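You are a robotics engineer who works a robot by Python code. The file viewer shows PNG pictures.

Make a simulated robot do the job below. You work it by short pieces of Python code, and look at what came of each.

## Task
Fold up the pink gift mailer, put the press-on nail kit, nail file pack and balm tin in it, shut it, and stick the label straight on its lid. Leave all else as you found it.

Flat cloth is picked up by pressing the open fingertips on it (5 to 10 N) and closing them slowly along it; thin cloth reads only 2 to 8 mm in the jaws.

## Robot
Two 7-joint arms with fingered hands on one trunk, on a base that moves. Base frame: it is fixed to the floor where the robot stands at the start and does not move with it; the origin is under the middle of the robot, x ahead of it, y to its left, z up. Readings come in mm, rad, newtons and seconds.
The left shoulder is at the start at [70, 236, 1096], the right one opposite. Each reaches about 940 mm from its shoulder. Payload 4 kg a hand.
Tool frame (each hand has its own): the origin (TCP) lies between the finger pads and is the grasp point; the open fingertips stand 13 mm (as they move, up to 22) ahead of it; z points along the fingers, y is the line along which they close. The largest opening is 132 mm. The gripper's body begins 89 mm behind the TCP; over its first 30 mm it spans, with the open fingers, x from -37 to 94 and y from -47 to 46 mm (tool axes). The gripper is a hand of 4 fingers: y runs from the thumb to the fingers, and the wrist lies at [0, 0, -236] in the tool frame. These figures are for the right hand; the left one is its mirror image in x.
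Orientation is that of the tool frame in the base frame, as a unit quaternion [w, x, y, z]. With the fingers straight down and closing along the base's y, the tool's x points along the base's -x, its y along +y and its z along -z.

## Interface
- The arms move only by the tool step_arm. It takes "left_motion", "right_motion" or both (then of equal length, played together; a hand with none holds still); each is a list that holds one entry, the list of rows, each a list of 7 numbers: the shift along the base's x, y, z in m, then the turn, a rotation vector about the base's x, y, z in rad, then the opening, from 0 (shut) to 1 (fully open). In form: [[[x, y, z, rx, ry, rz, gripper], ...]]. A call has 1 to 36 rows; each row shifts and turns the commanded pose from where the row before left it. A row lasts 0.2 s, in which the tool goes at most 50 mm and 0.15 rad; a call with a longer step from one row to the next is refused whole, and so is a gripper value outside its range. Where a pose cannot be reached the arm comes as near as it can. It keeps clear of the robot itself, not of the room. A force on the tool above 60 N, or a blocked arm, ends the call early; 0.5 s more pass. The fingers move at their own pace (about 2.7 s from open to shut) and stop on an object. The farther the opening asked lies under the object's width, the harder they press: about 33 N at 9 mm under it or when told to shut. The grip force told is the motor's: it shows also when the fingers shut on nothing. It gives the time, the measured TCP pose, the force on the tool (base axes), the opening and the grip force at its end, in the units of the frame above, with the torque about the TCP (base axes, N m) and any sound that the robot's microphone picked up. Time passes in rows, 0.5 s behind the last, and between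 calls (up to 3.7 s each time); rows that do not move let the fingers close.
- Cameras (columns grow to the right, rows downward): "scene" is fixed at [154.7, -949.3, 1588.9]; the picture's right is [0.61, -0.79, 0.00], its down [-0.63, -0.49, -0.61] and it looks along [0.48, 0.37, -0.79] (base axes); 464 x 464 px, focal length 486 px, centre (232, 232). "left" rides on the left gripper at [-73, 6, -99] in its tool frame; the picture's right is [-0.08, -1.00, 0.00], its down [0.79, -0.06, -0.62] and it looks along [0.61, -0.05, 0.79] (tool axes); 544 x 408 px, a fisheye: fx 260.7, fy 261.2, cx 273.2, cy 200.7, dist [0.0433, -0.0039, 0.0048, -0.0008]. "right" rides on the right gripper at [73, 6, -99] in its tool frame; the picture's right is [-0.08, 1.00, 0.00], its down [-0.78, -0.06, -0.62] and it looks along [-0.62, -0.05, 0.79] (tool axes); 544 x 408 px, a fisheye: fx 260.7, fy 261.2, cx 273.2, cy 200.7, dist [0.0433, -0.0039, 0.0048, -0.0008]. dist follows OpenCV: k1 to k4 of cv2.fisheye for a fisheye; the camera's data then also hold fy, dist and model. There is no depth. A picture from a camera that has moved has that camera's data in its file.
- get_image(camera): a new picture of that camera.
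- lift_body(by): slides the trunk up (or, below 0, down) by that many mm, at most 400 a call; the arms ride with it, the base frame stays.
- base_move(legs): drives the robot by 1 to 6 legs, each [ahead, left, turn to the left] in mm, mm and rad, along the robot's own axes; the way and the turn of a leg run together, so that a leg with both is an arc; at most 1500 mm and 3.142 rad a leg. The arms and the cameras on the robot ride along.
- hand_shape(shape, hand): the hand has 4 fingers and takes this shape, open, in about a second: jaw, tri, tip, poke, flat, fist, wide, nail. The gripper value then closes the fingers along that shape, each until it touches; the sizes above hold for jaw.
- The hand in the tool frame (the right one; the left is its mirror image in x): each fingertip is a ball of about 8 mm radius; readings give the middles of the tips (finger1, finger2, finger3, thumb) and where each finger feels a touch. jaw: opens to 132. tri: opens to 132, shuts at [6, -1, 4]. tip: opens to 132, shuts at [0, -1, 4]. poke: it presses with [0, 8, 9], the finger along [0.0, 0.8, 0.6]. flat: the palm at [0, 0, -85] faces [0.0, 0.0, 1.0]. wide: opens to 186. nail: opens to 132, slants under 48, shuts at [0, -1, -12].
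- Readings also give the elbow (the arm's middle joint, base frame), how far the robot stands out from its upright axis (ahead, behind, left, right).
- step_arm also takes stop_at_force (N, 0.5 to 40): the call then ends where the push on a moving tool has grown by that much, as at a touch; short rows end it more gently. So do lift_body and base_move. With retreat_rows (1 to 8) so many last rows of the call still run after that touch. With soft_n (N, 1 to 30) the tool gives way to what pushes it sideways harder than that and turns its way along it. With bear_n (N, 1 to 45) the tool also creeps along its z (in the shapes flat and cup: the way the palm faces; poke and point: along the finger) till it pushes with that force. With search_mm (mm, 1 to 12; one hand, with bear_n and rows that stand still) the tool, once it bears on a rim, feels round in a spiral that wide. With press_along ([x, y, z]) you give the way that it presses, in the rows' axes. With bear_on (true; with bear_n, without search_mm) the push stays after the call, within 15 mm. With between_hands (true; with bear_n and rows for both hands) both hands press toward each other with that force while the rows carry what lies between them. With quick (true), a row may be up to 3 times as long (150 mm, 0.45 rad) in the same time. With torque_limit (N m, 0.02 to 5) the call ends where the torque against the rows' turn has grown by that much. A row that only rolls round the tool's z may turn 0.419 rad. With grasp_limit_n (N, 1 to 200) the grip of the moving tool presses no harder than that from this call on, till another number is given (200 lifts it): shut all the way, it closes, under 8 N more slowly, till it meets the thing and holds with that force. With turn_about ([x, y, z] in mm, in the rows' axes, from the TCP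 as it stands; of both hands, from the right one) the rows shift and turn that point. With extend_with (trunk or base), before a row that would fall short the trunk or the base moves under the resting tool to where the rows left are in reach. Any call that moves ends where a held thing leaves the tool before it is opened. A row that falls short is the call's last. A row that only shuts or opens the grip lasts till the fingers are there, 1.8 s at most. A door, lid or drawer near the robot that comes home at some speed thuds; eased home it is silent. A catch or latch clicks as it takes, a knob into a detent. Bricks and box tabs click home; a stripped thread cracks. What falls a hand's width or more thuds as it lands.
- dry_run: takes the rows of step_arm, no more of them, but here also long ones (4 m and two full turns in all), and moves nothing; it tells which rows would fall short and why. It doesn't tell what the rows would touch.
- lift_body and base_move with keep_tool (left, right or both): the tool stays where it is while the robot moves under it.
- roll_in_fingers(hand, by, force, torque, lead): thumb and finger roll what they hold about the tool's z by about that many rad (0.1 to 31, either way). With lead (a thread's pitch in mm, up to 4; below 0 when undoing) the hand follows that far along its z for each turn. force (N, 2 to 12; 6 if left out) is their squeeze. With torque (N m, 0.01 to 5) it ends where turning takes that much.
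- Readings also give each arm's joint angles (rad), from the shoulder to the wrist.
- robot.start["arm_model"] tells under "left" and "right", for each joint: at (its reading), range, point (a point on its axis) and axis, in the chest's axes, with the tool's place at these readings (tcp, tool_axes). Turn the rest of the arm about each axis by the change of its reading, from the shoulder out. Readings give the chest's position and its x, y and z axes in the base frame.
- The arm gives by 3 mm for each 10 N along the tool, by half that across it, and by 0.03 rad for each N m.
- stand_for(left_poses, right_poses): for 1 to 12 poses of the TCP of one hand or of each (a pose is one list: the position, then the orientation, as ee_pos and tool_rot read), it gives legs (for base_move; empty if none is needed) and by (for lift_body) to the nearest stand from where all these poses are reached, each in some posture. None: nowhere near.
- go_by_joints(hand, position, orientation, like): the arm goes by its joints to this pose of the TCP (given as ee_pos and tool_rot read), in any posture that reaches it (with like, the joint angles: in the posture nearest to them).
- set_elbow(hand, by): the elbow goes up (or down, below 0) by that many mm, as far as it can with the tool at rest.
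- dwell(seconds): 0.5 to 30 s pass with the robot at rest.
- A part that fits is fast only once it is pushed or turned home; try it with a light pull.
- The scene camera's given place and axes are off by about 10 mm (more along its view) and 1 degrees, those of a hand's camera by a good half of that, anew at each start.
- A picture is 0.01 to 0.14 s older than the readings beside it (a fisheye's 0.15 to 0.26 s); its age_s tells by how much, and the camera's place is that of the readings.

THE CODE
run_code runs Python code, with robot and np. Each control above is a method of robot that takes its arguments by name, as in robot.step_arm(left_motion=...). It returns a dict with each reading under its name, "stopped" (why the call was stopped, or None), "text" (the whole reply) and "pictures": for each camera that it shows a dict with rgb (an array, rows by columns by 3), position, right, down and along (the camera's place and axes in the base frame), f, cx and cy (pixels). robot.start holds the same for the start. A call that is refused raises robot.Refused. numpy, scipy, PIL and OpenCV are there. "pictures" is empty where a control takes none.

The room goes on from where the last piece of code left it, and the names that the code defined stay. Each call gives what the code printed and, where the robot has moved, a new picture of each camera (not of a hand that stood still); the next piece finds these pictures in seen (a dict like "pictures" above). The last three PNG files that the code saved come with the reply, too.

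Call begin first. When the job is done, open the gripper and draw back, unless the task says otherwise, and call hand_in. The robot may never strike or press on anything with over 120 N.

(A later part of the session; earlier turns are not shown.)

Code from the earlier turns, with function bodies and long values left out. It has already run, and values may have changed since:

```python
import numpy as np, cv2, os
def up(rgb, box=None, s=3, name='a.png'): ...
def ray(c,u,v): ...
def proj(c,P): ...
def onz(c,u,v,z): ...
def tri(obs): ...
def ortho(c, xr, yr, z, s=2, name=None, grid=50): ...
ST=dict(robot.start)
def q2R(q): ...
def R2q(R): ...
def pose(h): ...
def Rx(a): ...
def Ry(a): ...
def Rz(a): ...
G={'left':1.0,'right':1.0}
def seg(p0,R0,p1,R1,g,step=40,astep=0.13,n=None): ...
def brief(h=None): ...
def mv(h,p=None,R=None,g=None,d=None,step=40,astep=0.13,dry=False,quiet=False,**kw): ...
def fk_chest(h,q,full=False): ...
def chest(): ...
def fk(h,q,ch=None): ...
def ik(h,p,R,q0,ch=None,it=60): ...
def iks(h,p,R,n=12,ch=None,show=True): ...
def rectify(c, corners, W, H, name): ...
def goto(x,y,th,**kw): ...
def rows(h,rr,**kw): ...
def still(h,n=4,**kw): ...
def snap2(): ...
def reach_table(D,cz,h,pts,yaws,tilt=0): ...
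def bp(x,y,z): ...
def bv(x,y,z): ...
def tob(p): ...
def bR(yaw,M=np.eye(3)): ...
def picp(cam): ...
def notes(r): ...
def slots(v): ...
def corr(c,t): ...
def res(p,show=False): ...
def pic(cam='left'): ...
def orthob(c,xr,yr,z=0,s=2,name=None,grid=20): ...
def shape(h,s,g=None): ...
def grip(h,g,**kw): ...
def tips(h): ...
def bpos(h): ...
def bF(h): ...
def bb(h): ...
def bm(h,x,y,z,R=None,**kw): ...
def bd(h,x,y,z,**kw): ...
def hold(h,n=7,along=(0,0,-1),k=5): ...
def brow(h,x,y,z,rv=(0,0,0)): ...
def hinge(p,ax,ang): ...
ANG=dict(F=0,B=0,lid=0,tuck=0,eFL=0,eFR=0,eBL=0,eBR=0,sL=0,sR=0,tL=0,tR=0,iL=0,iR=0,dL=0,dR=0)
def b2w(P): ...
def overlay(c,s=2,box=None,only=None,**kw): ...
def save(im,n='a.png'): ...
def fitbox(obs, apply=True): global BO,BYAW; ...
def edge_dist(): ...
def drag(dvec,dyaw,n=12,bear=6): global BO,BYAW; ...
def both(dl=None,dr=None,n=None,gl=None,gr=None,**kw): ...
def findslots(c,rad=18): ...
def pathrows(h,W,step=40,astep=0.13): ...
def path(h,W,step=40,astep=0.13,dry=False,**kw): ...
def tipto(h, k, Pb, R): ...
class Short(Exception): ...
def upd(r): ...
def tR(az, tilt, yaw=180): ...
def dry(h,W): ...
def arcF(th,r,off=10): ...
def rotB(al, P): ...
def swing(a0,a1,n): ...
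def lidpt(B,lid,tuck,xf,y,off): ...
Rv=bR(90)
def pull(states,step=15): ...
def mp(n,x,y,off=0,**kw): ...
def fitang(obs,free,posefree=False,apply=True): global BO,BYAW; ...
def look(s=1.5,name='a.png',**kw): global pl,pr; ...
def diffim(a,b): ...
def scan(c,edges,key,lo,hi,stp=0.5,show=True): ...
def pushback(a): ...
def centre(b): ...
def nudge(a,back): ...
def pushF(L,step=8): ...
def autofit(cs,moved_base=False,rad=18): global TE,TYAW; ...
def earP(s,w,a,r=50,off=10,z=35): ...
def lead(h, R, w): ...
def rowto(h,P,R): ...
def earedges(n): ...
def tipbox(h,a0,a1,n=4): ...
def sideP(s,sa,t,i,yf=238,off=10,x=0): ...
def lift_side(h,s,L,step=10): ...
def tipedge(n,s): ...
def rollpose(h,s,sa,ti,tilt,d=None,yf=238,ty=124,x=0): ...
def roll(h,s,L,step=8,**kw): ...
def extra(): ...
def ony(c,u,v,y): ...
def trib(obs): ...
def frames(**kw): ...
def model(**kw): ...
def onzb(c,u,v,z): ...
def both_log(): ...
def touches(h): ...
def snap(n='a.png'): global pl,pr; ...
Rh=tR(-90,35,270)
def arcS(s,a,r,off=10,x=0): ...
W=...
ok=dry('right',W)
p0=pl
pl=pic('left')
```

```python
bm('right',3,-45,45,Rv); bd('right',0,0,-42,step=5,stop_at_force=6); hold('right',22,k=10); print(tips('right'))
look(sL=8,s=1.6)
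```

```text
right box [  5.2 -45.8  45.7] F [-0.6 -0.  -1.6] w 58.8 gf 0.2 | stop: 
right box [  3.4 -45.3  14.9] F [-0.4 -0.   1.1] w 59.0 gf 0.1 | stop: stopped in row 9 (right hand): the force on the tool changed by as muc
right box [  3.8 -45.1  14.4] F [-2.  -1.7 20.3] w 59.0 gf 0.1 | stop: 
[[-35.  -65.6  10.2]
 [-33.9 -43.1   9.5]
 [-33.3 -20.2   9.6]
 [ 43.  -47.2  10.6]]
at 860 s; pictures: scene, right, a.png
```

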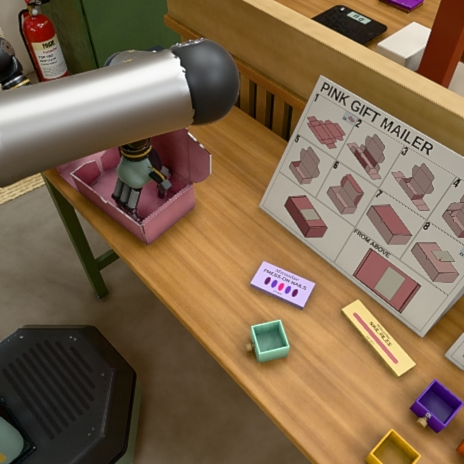

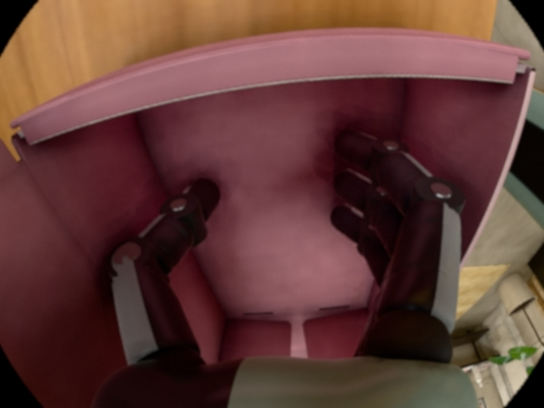

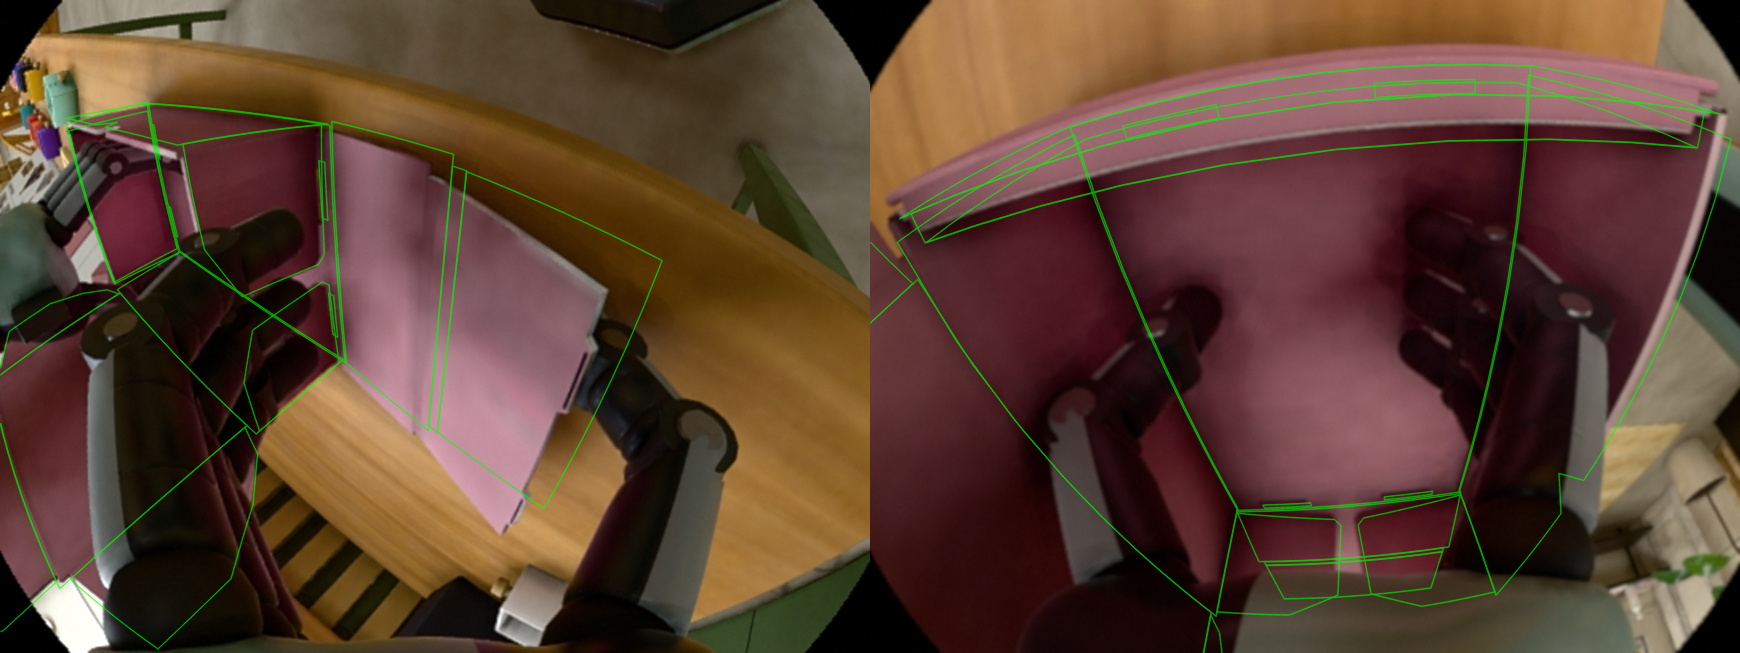

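```python
k=1.6
ANG.update(sL=10,tL=2,iL=2)
fitang([(pl,334/k,133/k,'sL',-70,114.5),(pl,430/k,162/k,'sL',-70,182),(pl,413/k,434/k,'sL',70,182),(pl,607/k,291/k,'iL',-63,253.4),(pl,503/k,534/k,'iL',63,253.4),(pl,338/k,366/k,'sL',70,114.5),(pl,70/k,121/k,'F',-137,-110.5)],['sL','tL'],posefree=True)
print(tips('left')[3])
look(s=1.6)
```

```text
{'sL': np.float64(11.9), 'tL': np.float64(6.6)} [ 590.  -326.4   -3.2] res [-5.1 -2.8  0.5  1.5  0.4  0.6  0.2  0.6  0.4  0.4  2.4 -0.6 -2.7  0.5]
[-34.9 239.4  12.3]
at 860 s; pictures: a.png
```

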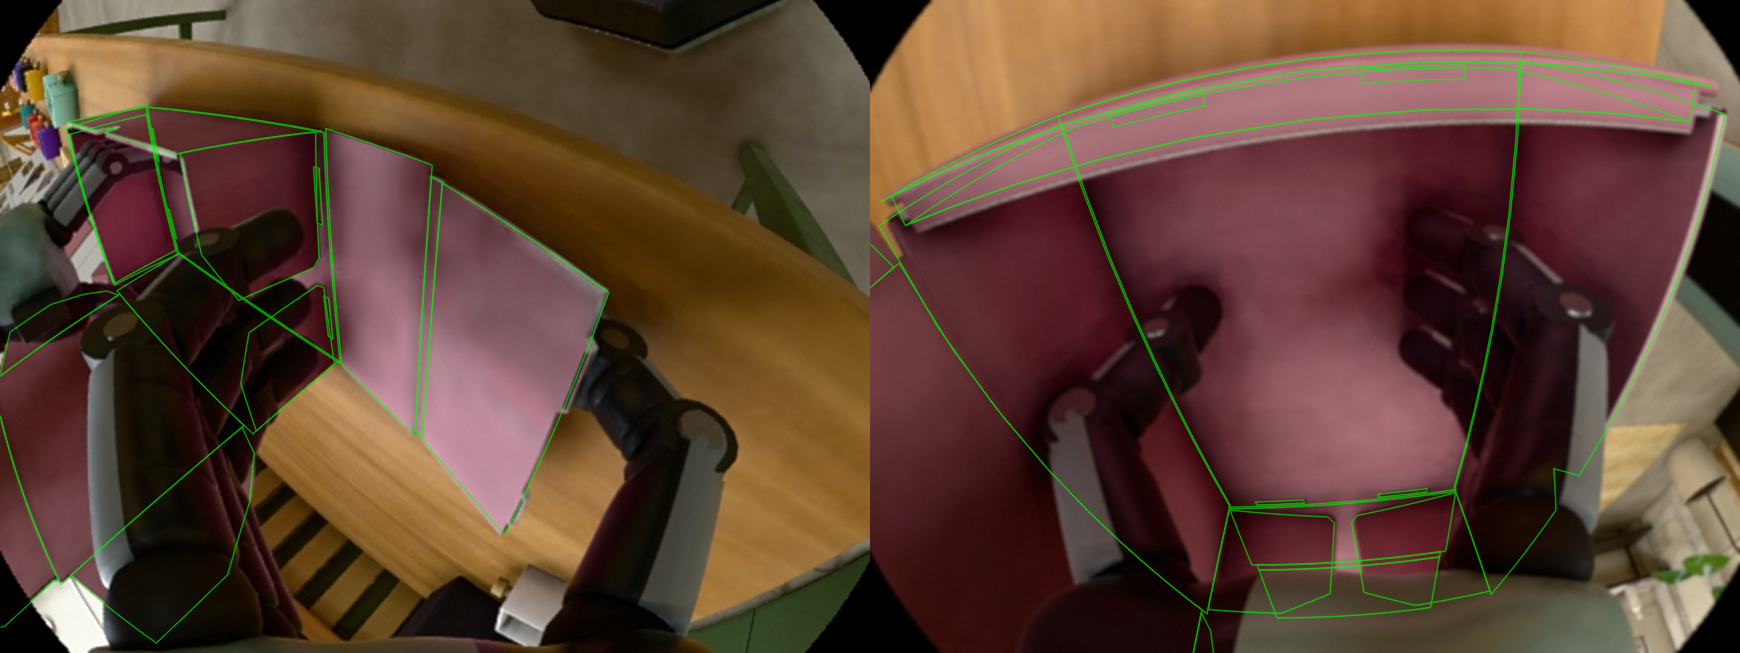

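```python
lift_side('left',1,[(14,4,4,35,-32),(20,5,5,35,-26),(32,6,6,33,-20),(45,6,6,28,-15),(58,6,6,22,-10)])
look(sL=58,tL=6,iL=6,name='a.png')
lift_side('left',1,[(70,6,6,22,-6),(80,6,6,22,-3),(90,7,7,22,0)])
look(sL=90,tL=7,iL=7,name='b.png'); bb('right')
```

```text
left box [ -7.9 135.4 126.5] F [-0.9  2.   0. ] w 72.0 gf 0.0 | stop: 
left box [ -7.3 136.  125.3] F [-0.4  1.   0.4] w 72.8 gf 0.0 | stop: 
[None, None, None, [0.5, -37.9, 4.8]]
left box [ -1.3  69.2 147.9] F [-0.5  1.   0.9] w 72.7 gf 0.1 | stop: 
left box [ -1.7  69.  147.8] F [ 0.2  0.5 -0.2] w 72.6 gf 0.0 | stop: 
[None, None, None, [-0.1, -39.4, 9.2]]
right box [  1.3 -39.8  12.9] F [-2.  -1.6 22.2] w 59.4 gf 0.1 | stop:
at 868 s; pictures: scene, left, a.png, b.png
```

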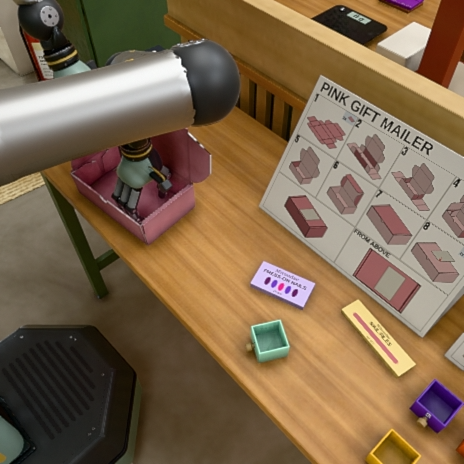

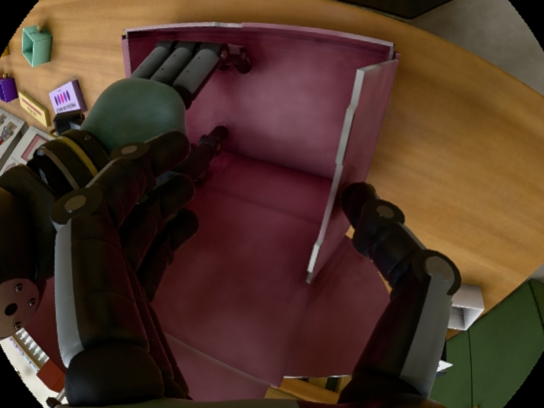

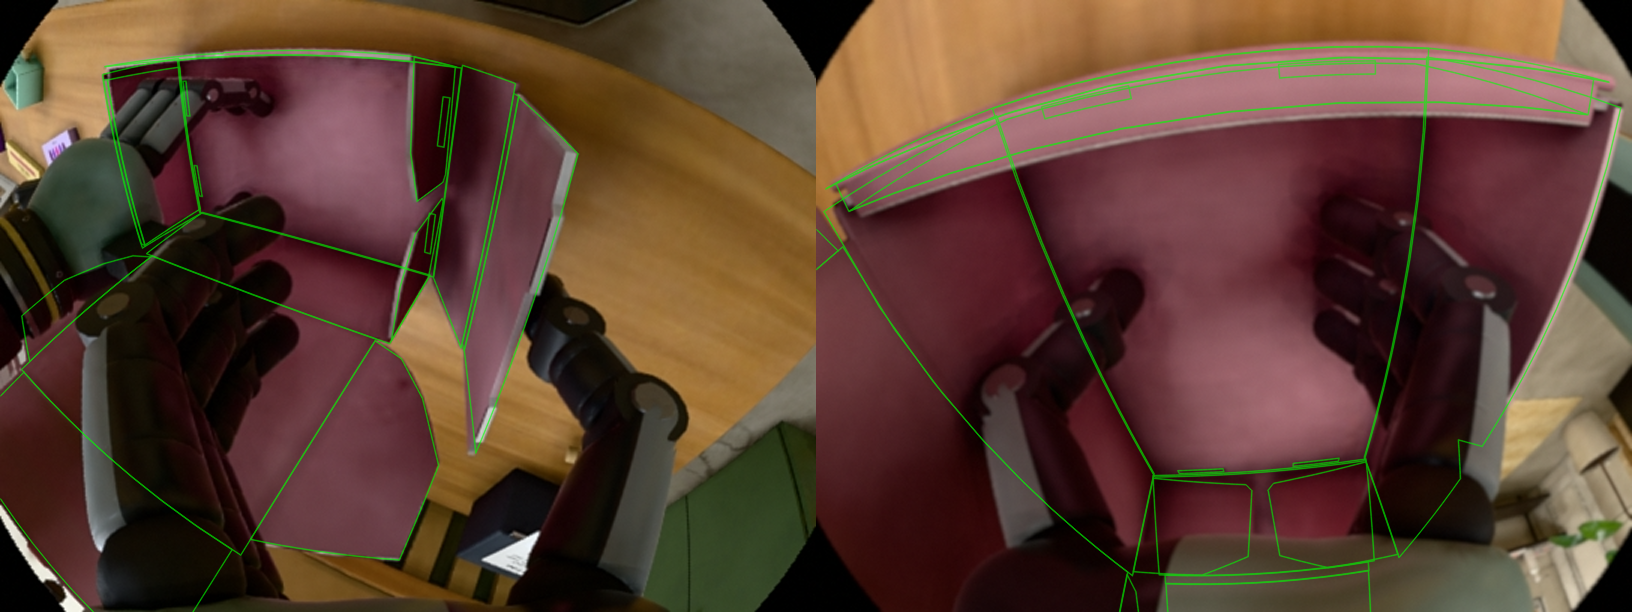

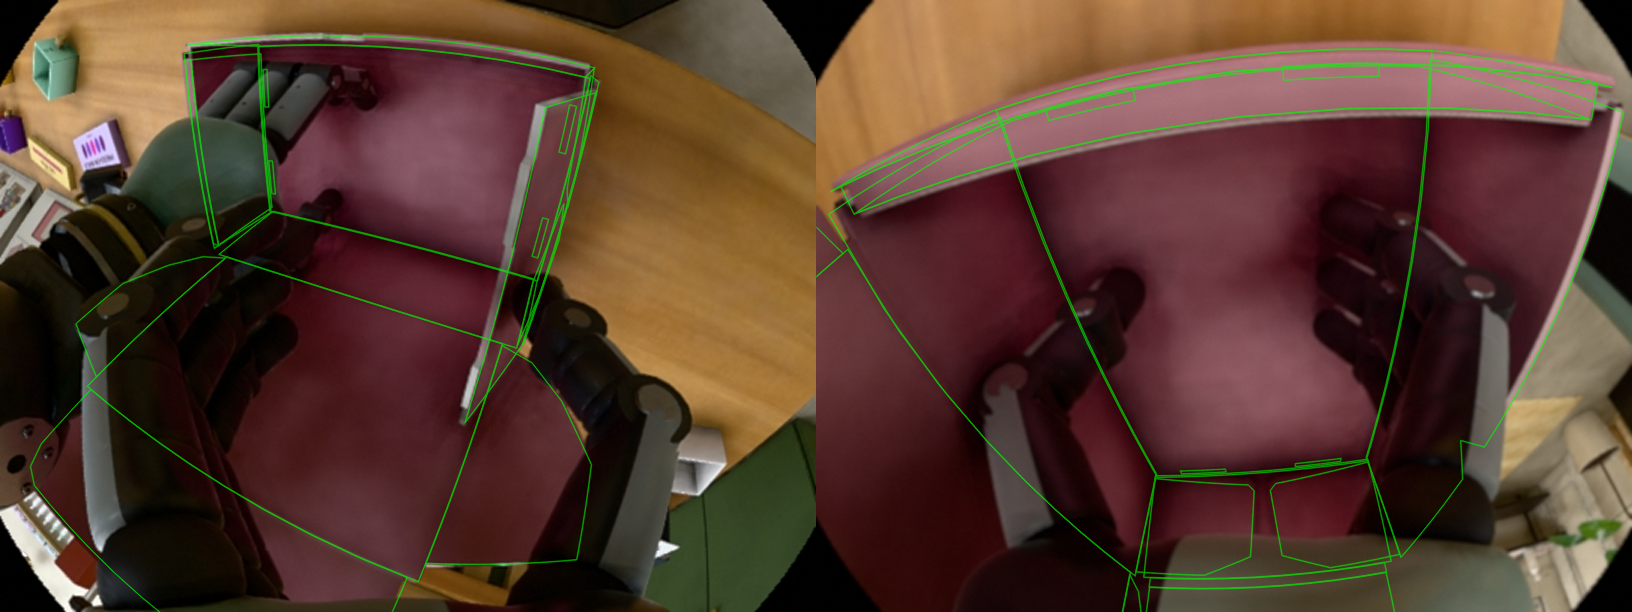

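```python
G['left']=0.35
lift_side('left',1,[(91,13,13,22,0),(91,20,20,22,0)],step=6)
lift_side('left',1,[(90,7,7,22,0),(75,4,4,22,-3),(60,3,3,22,-5),(48,3,3,22,-5)],step=12)
pl=pic('left')
ANG.update(tL=4,iL=4); ANG['sL']=scan(pl,tipedge('L',1),'sL',40,90)
look(); print(tips('left'))
```

```text
! left hand out of reach, approached as far as the arm can: row 6 (row 6: the arm would meet the other arm; short by 5.0 mm and 0.0 rad)
Traceback (most recent call last):
  File "code73", line 9, in lift_side
    path(h,W,step=step); still(h,3); bb(h); print(ST.get(h+'_touch'))
    ~~~~^^^^^^^^^^^^^^^
  File "code35", line 13, in path
    r=rows(h,rr[i:i+36],**kw)
  File "code14", line 2, in rows
    def rows(h,rr,**kw): return upd(robot.step_arm(**{h+'_motion':[rr]},**kw))
                                ~~~^^^^^^^^^^^^^^^^^^^^^^^^^^^^^^^^^^^^^^^^^^^
  File "code36", line 9, in upd
    if STRICT and 'out of reach' in r['text']: raise Short('fell short')
                                               ^^^^^^^^^^^^^^^^^^^^^^^^^
Short: fell short
at 870 s; pictures: scene, left
```

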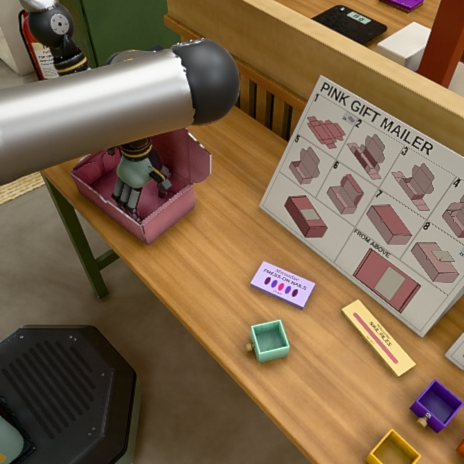

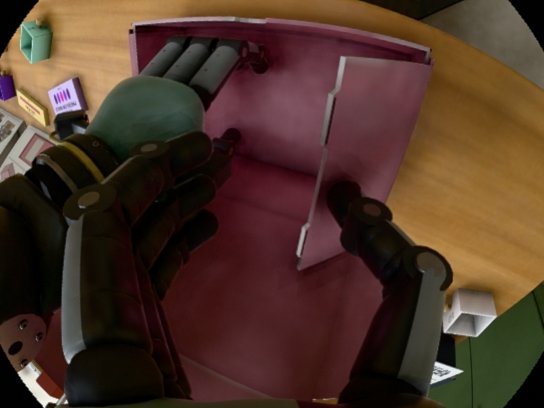

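```python
print(tob(ST['left_elbow']),tob(ST['right_elbow']),ST['left_joint angles'],ST['right_joint angles'],tips('left'))
lift_side('left',1,[(90,7,7,22,0),(75,4,4,22,-3),(60,3,3,22,-5),(48,3,3,22,-5)],step=12)
pl=pic('left')
ANG.update(tL=4,iL=4); ANG['sL']=scan(pl,tipedge('L',1),'sL',40,90)
look(); print(tips('left'))
for a in [(52,8,55,dict(d=87.5)),(70,12,55,dict(d=87.5)),(90,14,52,dict(d=87.5)),(91,40,48,dict(d=87.5)),(91,65,45,{}),(91,90,28,{}),(91,103,20,dict(ty=123)),(91,116,12,dict(ty=123)),(91,130,5,dict(ty=123)),(91,155,0,dict(ty=123,yf=235))]:
    w=rollpose('left',1,*a[:3],**a[3]); print(a[:3],tob(w[0]).round(),round(w[2],2), tob(w[0]+w[1]@[0,0,-236]).round())
```

```text
[-14.87075057 437.48281615 513.5       ] [ -59.26587829 -283.52272657  459.7       ] [1.717, 0.503, -1.895, 2.065, -0.908, -0.028, 1.62] [1.571, 0.389, -2.058, 1.85, -1.101, -0.124, -0.173] [[-20.9  14.9 146.1]
 [  2.2  15.9 145.8]
 [ 25.3  15.4 145.8]
 [  2.2  78.7 123.5]]
left box [ -4.9 168.2 106.1] F [-0.1  0.4  1.1] w 46.2 gf 0.0 | stop: 
left box [ -4.8 168.2 106.1] F [-0.1 -0.   0.2] w 46.2 gf 0.0 | stop: 
None
sL = 65.0 score 23.9
[[-26.7 137.3 113.3]
 [ -4.4 137.7 113.1]
 [ 18.7 138.5 112.8]
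 [ -4.8 197.3  90. ]]
(52, 8, 55) [  0. 220.  64.] 0.55 [ -0. 414. 200.]
(70, 12, 55) [  0. 183.  85.] 0.55 [  0. 376. 220.]
(90, 14, 52) [  0. 139.  93.] 0.55 [  0. 325. 238.]
(91, 40, 48) [  0. 116.  88.] 0.55 [  0. 292. 246.]
(91, 65, 45) [-0. 98. 76.] 0.5 [ -0. 265. 243.]
(91, 90, 28) [-0. 92. 66.] 0.46 [ -0. 203. 275.]
(91, 103, 20) [ 0. 91. 60.] 0.42 [ -0. 172. 282.]
(91, 116, 12) [ 0. 91. 54.] 0.39 [  0. 140. 285.]
(91, 130, 5) [ 0. 93. 46.] 0.34 [  0. 113. 281.]
(91, 155, 0) [ -0. 100.  34.] 0.22 [ -0. 100. 270.]
at 874 s; pictures: scene, left, a.png
```

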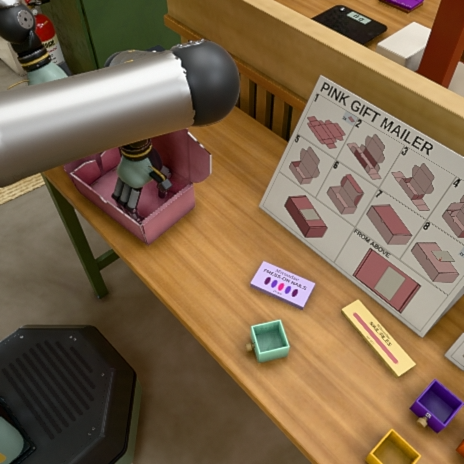

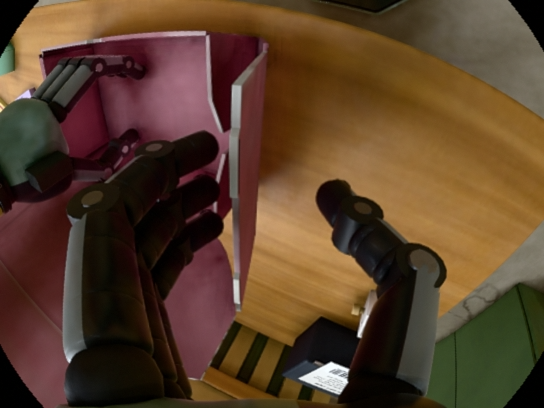

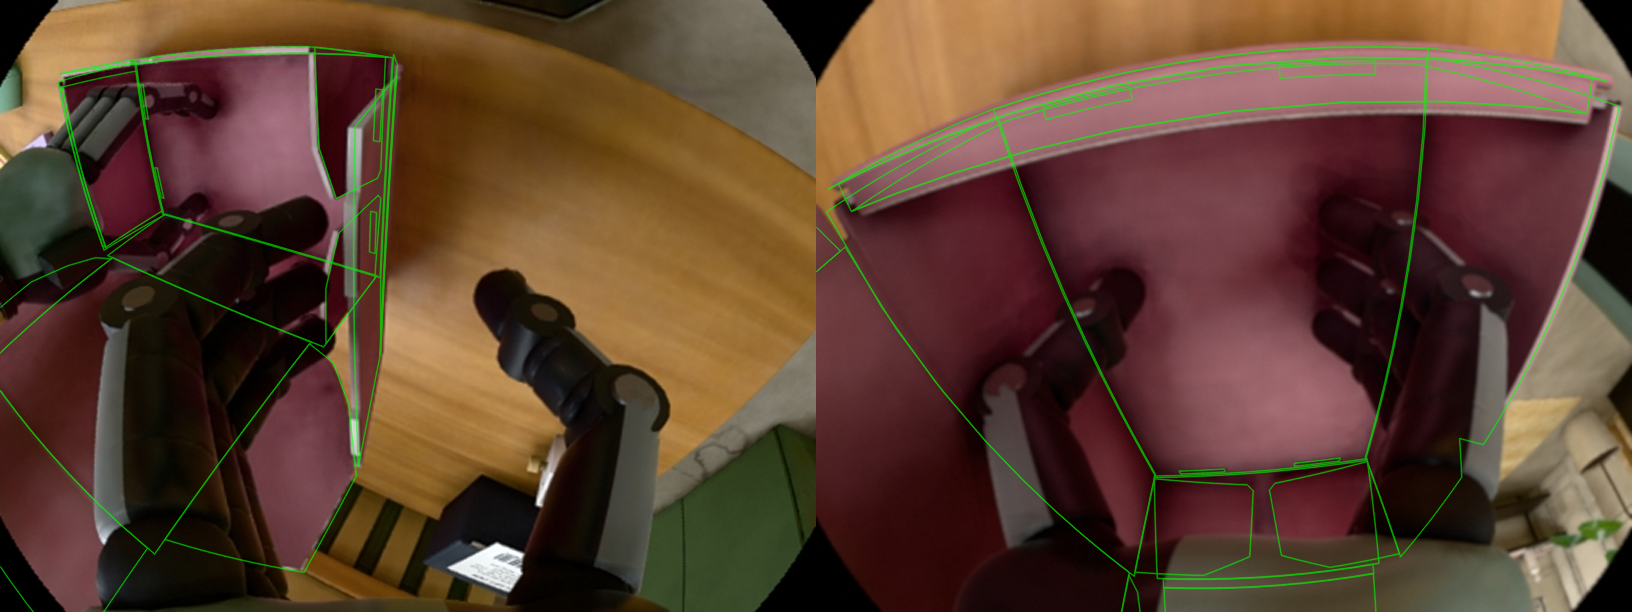

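```python
path('left',[(bp(-6,160,145),tR(-90,22,270)),(bp(-6,185,168),tR(-90,22,270)),(bp(-6,250,150),tR(-90,45,270))],step=20)
grip('left',0.55)
path('left',[rollpose('left',1,52,8,55,d=87.5)])
roll('left',1,[(70,12,55,dict(d=87.5)),(90,14,52,dict(d=87.5)),(91,40,48,dict(d=87.5)),(91,65,45),(91,90,28)])
look(sL=91,tL=45,iL=45)
```

```text
left box [ -7.3 249.9 148.9] F [ 0.3 -0.2 -0.5] w 46.2 gf 0.0 | stop: 
left box [  0.1 221.1  64.2] F [ 0.2 -0.3  0.4] w 71.6 gf 0.0 | stop: 
left box [ -0.8 181.2  84.9] F [ 0.1  0.6 -0.7] w 71.6 gf 0.0 | stop: 
    (70, 12, 55) F [0.3 0.3 0.2] f2 [ -1.  152.2 117.5] th [ -0.2 204.9  45.7] w 71.6 gf 0.1 []
left box [  1.9 139.9  92.5] F [-0.   2.1  0.3] w 71.7 gf 0.1 | stop: 
    (90, 14, 52) F [-0.2  0.6 -0.1] f2 [  2.  108.8 123.7] th [  2.1 165.2  54.8] w 71.7 gf 0.0 [1, None, None, None]
left box [ -1.4 115.   87.6] F [-0.6  1.5  0.8] w 71.7 gf 0.1 | stop: 
    (91, 40, 48) F [-0.3  1.3  0.9] f2 [ -1.5  81.8 116.6] th [ -0.6 142.9  51.9] w 71.7 gf 0.0 [1, None, None, None]
left box [-0.4 99.6 78.2] F [-0.3  2.   1.8] w 66.9 gf 0.2 | stop: 
    (91, 65, 45) F [0.1 1.3 1.1] f2 [ -0.1  67.4 105.3] th [ -0.6 127.1  44.7] w 66.6 gf 0.1 [None, None, 1, None]
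left box [-0.1 90.6 64.8] F [-0.   0.2  1.5] w 62.4 gf 0.1 | stop: 
    (91, 90, 28) F [-0.4  0.4  1.3] f2 [-0.7 54.9 78.9] th [  0.1 124.5  42.4] w 61.3 gf 0.0 [1, 1, None, None]
at 890 s; pictures: scene, left, a.png
```

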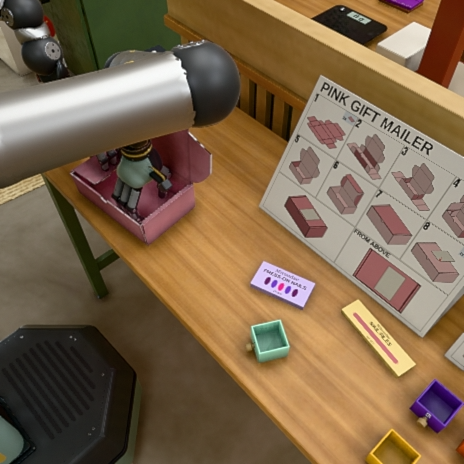

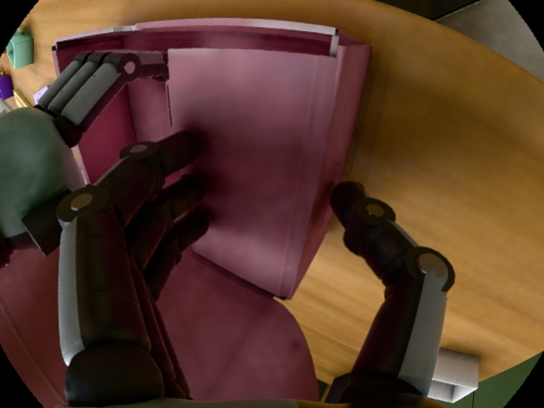

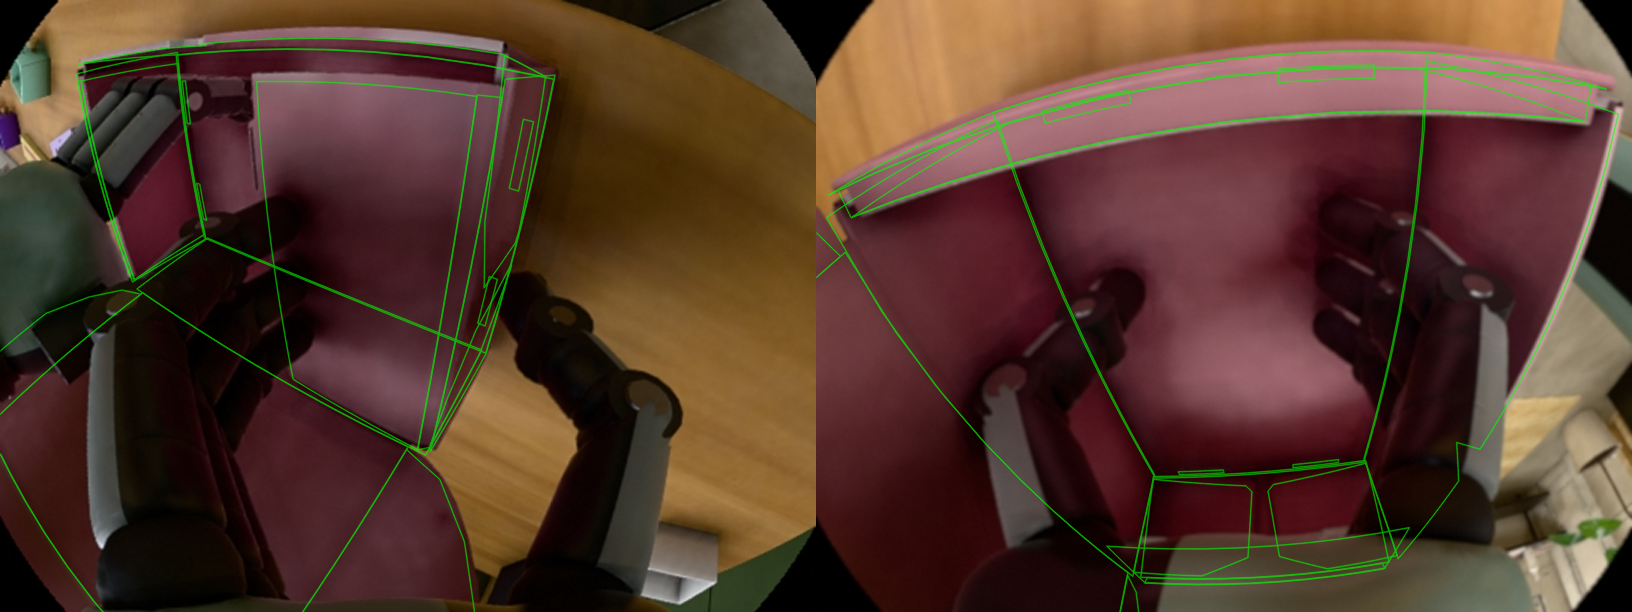

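```python
roll('left',1,[(91,103,20,dict(ty=123)),(91,116,12,dict(ty=123)),(91,130,5,dict(ty=123)),(91,143,0,dict(ty=123,yf=236)),(91,155,0,dict(ty=123,yf=235))],step=6)
roll('left',1,[(90.5,165,0,dict(ty=123,yf=234)),(90,173,0,dict(ty=123,yf=233)),(90,180,0,dict(ty=122,yf=232))],step=4)
look(sL=90,tL=90,iL=90)
```

```text
left box [ 1.3 93.2 60.1] F [0.2 0.3 1.3] w 53.4 gf 0.0 | stop: 
    (91, 103, 20) F [0.4 0.3 1.2] f2 [ 1.5 56.7 70. ] th [  2.2 126.1  46.4] w 56.1 gf 0.0 [1, None, 1, None]
left box [-0.8 91.1 52.2] F [ 1.  -0.2  2. ] w 51.4 gf 0.0 | stop: 
    (91, 116, 12) F [ 0.1 -0.5  1.3] f2 [-1.4 57.  52.2] th [ -1.8 123.9  40.4] w 51.4 gf 0.1 [None, None, 1, None]
left box [ 0.7 93.4 46.4] F [-1.3 -0.8 -0.3] w 44.7 gf 4.6 | stop: 
    (91, 130, 5) F [-1.   0.1  1.1] f2 [ 1.7 64.5 44. ] th [  1.4 123.6  39.9] w 42.4 gf 1.2 [None, 1, 1, 1]
left box [ 0.2 97.1 42.7] F [1.3 0.7 3.6] w 36.9 gf 8.1 | stop: 
    (91, 143, 0) F [1.1 1.1 2.8] f2 [-0.7 69.4 35.7] th [ -0.5 123.4  36.9] w 35.8 gf 0.9 [1, 1, 1, 1]
left box [ -0.5 103.4  34.6] F [-0.5  5.2  6.6] w 27.2 gf 8.1 | stop: 
    (91, 155, 0) F [-0.1  0.5  3.2] f2 [-0.3 79.1 29. ] th [ -0.1 123.4  30.4] w 28.6 gf 0.9 [1, None, 1, 1]
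left box [ -0.3 104.   31.7] F [ 0.9 -0.6  3.2] w 23.5 gf 14.8 | stop: 
    (90.5, 165, 0) F [-0.5 -0.4  4. ] f2 [ 0.1 85.7 28.6] th [ -0.4 122.6  28.7] w 22.5 gf 7.0 [1, 1, 1, 1]
left box [ -0.4 105.2  32.2] F [-0.1 -4.  10.1] w 22.2 gf 28.9 | stop: 
    (90, 173, 0) F [-0.4 -2.9  9.6] f2 [-0.6 90.3 26. ] th [ -0.1 122.3  28.9] w 21.5 gf 26.6 [1, 1, 1, 1]
left box [ -0.3 109.   29.3] F [-0.6 -3.2 11.9] w 20.0 gf 33.1 | stop: 
  ! heard: click, click
    (90, 180, 0) F [ 0.2 -1.2  8.8] f2 [  0.8 101.   25.8] th [  1.7 121.6  28.3] w 16.1 gf 31.0 [1, 1, 1, 1]
at 907 s; pictures: scene, left, a.png
```

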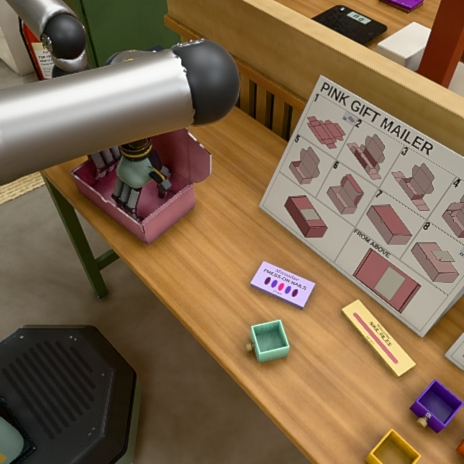

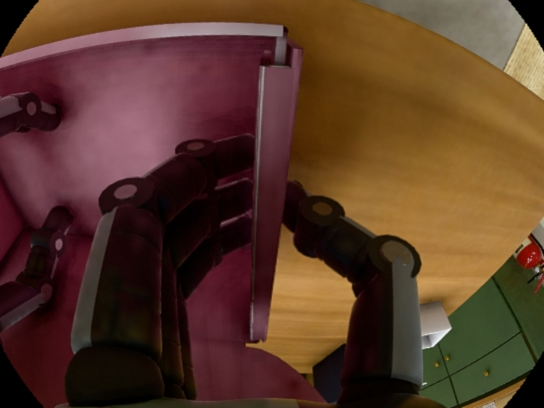

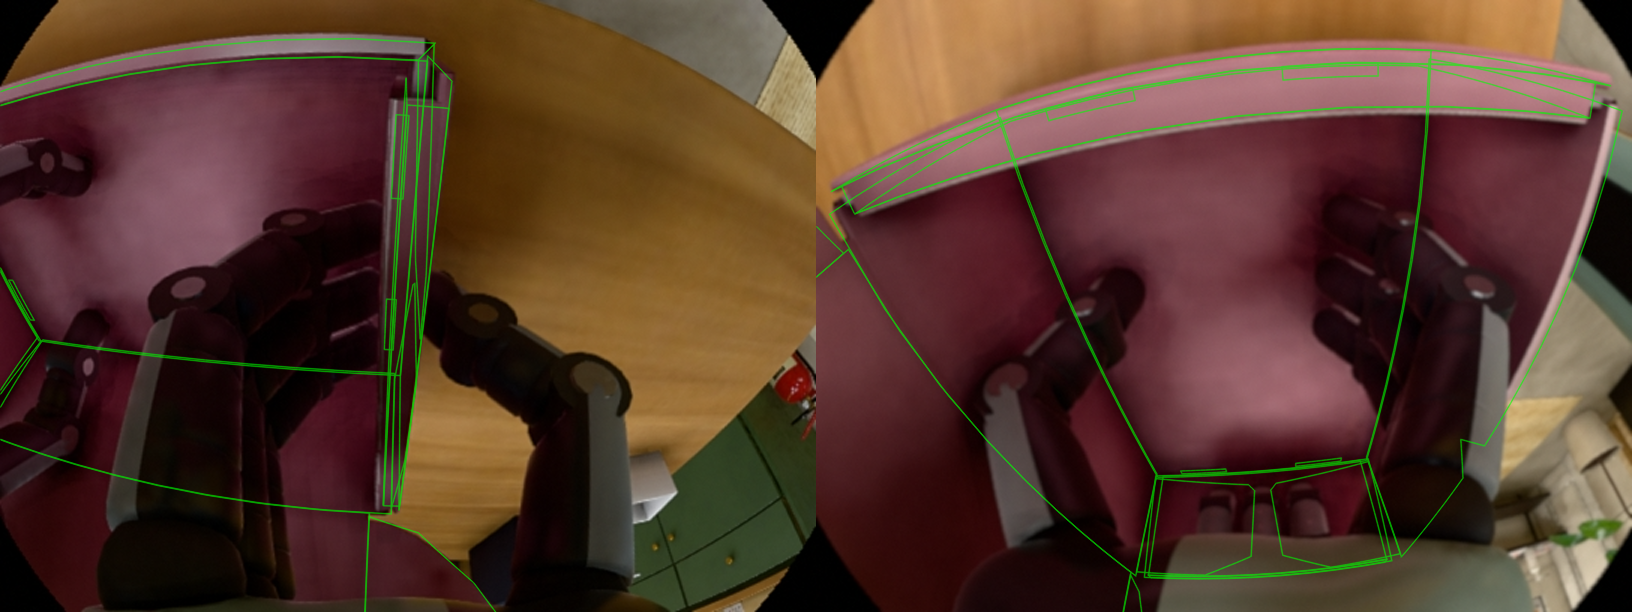

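```python
ANG.update(sL=90,tL=90,iL=90)
grip('left',0.3); still('left',3); bb('left'); extra()
bd('left',0,0,90,step=15); extra()
bd('right',0,0,15,step=6); bm('right',-5,-45,110,Rv); 
path('right',[(bp(-30,-220,150),Rv)]); grip('right',1.0)
grip('left',1.0); path('left',[(bp(-30,90,150),bR(135)),(bp(-25,20,150),Rv)])
look(s=1.6)
```

```text
! heard: click, click
left box [  0.7 112.   28.8] F [-0.1 -0.2 -0.1] w 38.7 gf 0.0 | stop: 
[]
left box [ -1.6 112.6 114.9] F [-0.7 -0.7  0.6] w 38.7 gf 0.0 | stop: 
[]
right box [ -0.6 -41.4  20.1] F [0.3 0.7 0.7] w 58.9 gf 0.1 | stop: 
right box [ -3.9 -43.6 108.9] F [0.1 0.1 0.4] w 58.8 gf 0.2 | stop: 
right box [ -29.6 -218.6  154.1] F [ 0.1 -0.7  0.8] w 58.8 gf 0.1 | stop: 
left box [-24.2  20.5 149.6] F [-0.1  0.6 -0.7] w 132.2 gf 0.2 | stop:
at 924 s; pictures: scene, right, left, a.png
```

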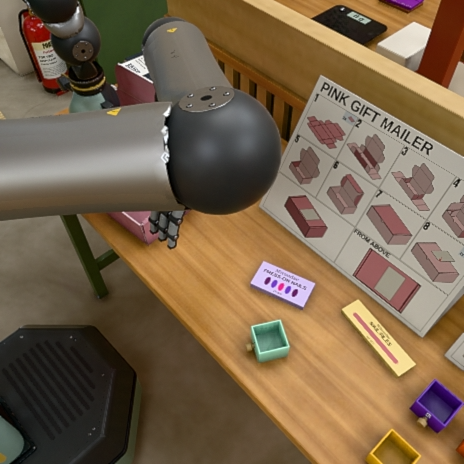

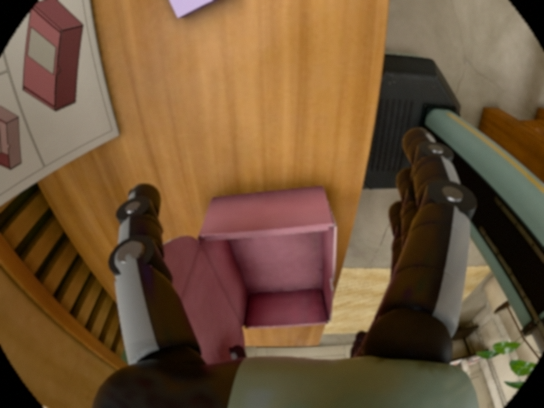

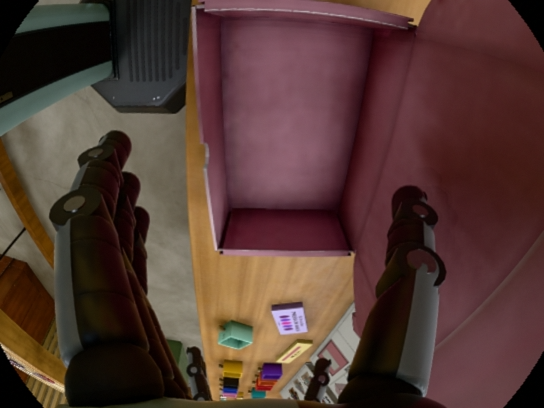

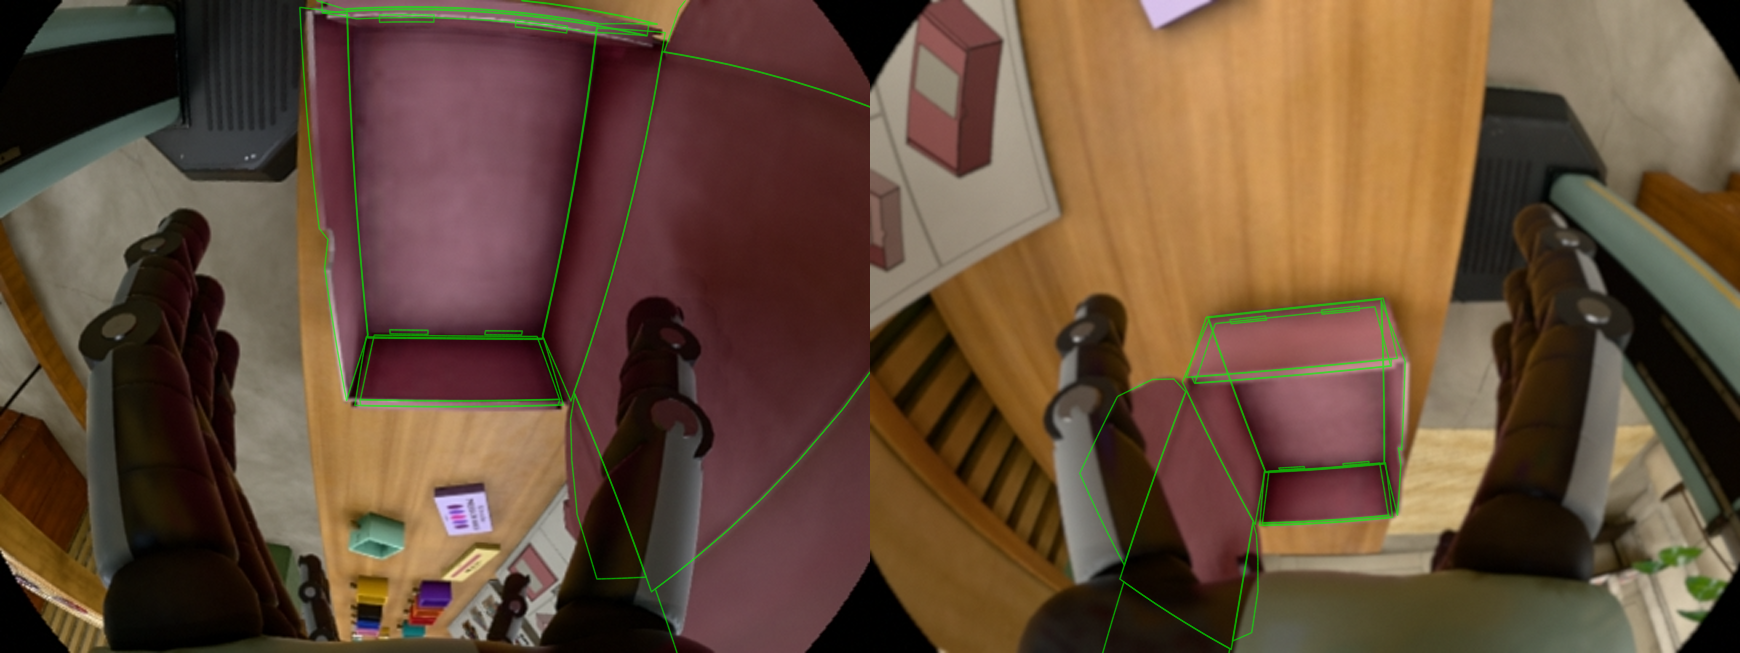

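```python
ANG.update(F=86,B=86)
grip('left',0.8)
path('left',[(bp(-30,20,150),bR(135)),(bp(-10,0,140),bR(180))]); path('left',[(bp(0,0,35),bR(180))],step=20,stop_at_force=4)
pl=pic('left')
def gam(a,g=0.6,k=320): return np.clip((a/255.)**g*k,0,255).astype(np.uint8)
save(np.hstack([cv2.resize(gam(pl['rgb'][30:290,0:170]),None,fx=4,fy=4,interpolation=cv2.INTER_CUBIC),cv2.resize(gam(pl['rgb'][30:290,374:544]),None,fx=4,fy=4,interpolation=cv2.INTER_CUBIC)]))
save(overlay(pl,2),'b.png')
```

```text
left box [ -9.2   0.6 138.4] F [-0.8 -1.  -0.4] w 105.1 gf 0.1 | stop: 
left box [-0.5 -1.7 35. ] F [ 0.2 -0.5 -0.3] w 105.1 gf 0.0 | stop:
at 934 s; pictures: scene, left, a.png, b.png
```

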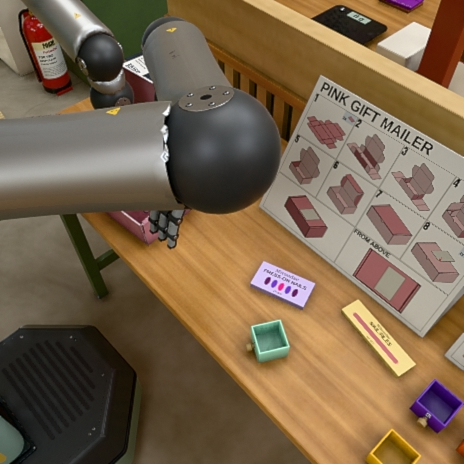

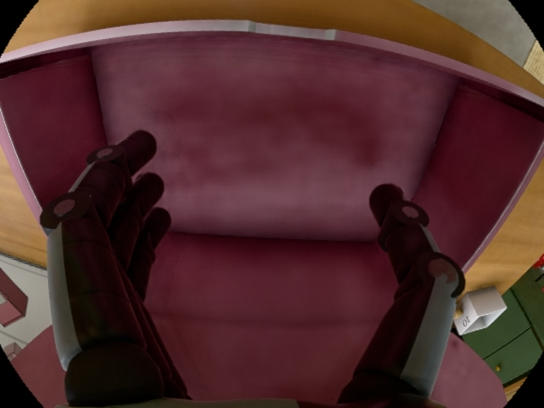

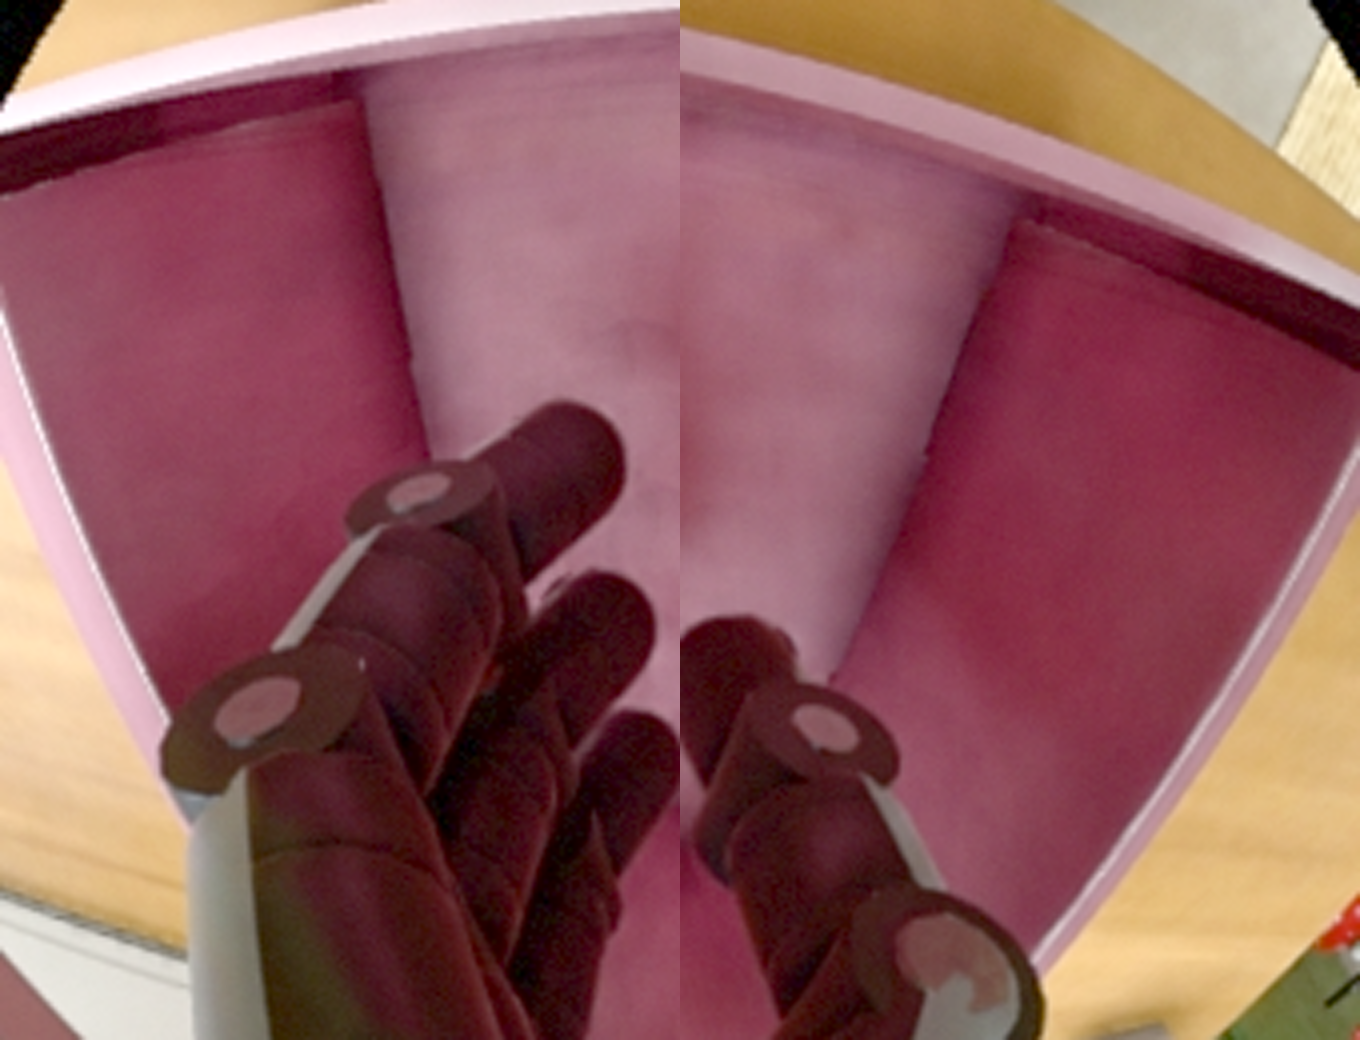

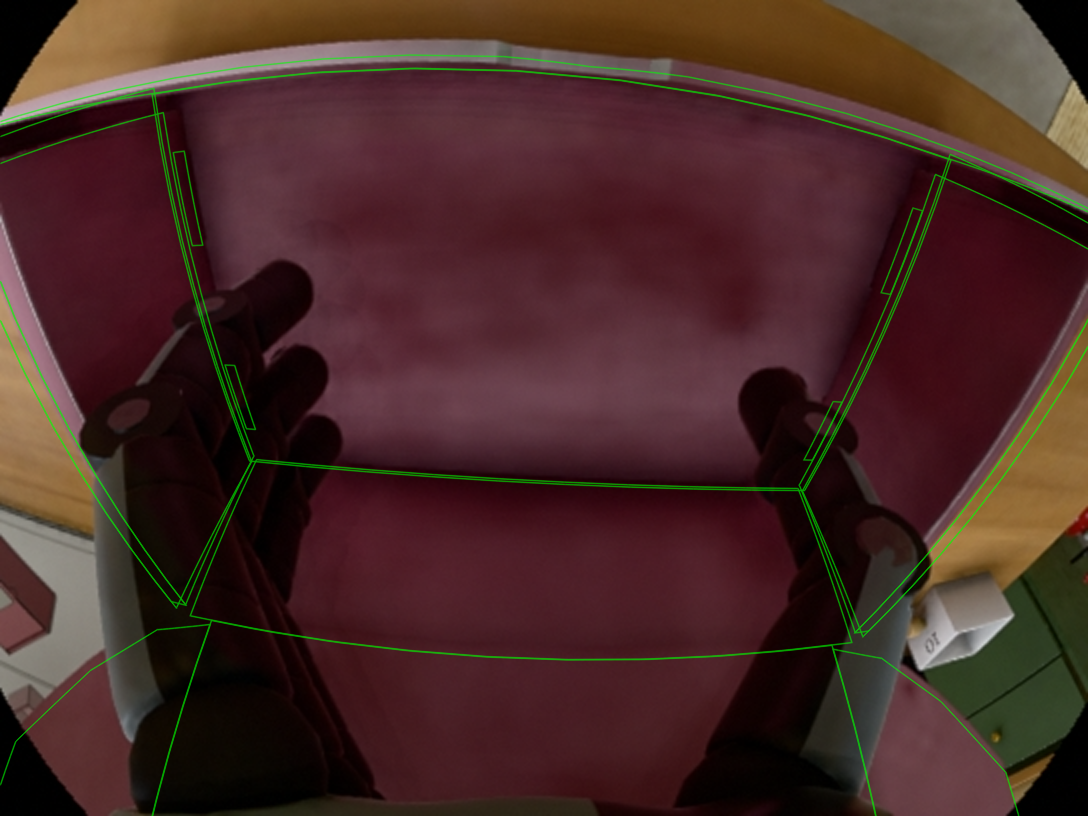

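```python
path('left',[(bp(-10,0,140),bR(180)),(bp(-30,100,160),bR(135)),(bp(-40,230,160),Rv)])
print(Rv.round(2)); print(pose('right')[0])
W=[(np.array([585,-640,960.]),Rv)]
if dry('right',W): path('right',W)
r1=pic('right')
W=[(np.array([570,-790,960.]),Rv)]
if dry('right',W): path('right',W)
r2=pic('right')
save(np.hstack([cv2.resize(r1['rgb'],None,fx=1.6,fy=1.6,interpolation=cv2.INTER_CUBIC),cv2.resize(r2['rgb'],None,fx=1.6,fy=1.6,interpolation=cv2.INTER_CUBIC)]))
```

```text
left box [-40.  231.3 163.4] F [-1.2  0.1 -0.3] w 105.1 gf 0.1 | stop: 
[[-0.11 -0.99  0.  ]
 [-0.99  0.11  0.  ]
 [ 0.    0.   -1.  ]]
[ 548.  -545.8  936.1]
2 | every row is in reach
right box [  11.2 -309.3  174.8] F [ 0.  -0.6  0. ] w 132.3 gf 0.0 | stop: 
2 | every row is in reach
right box [   5.4 -466.2  176.8] F [ 0.2 -0.1  0.5] w 132.3 gf 0.1 | stop:
at 940 s; pictures: scene, right, left, a.png
```

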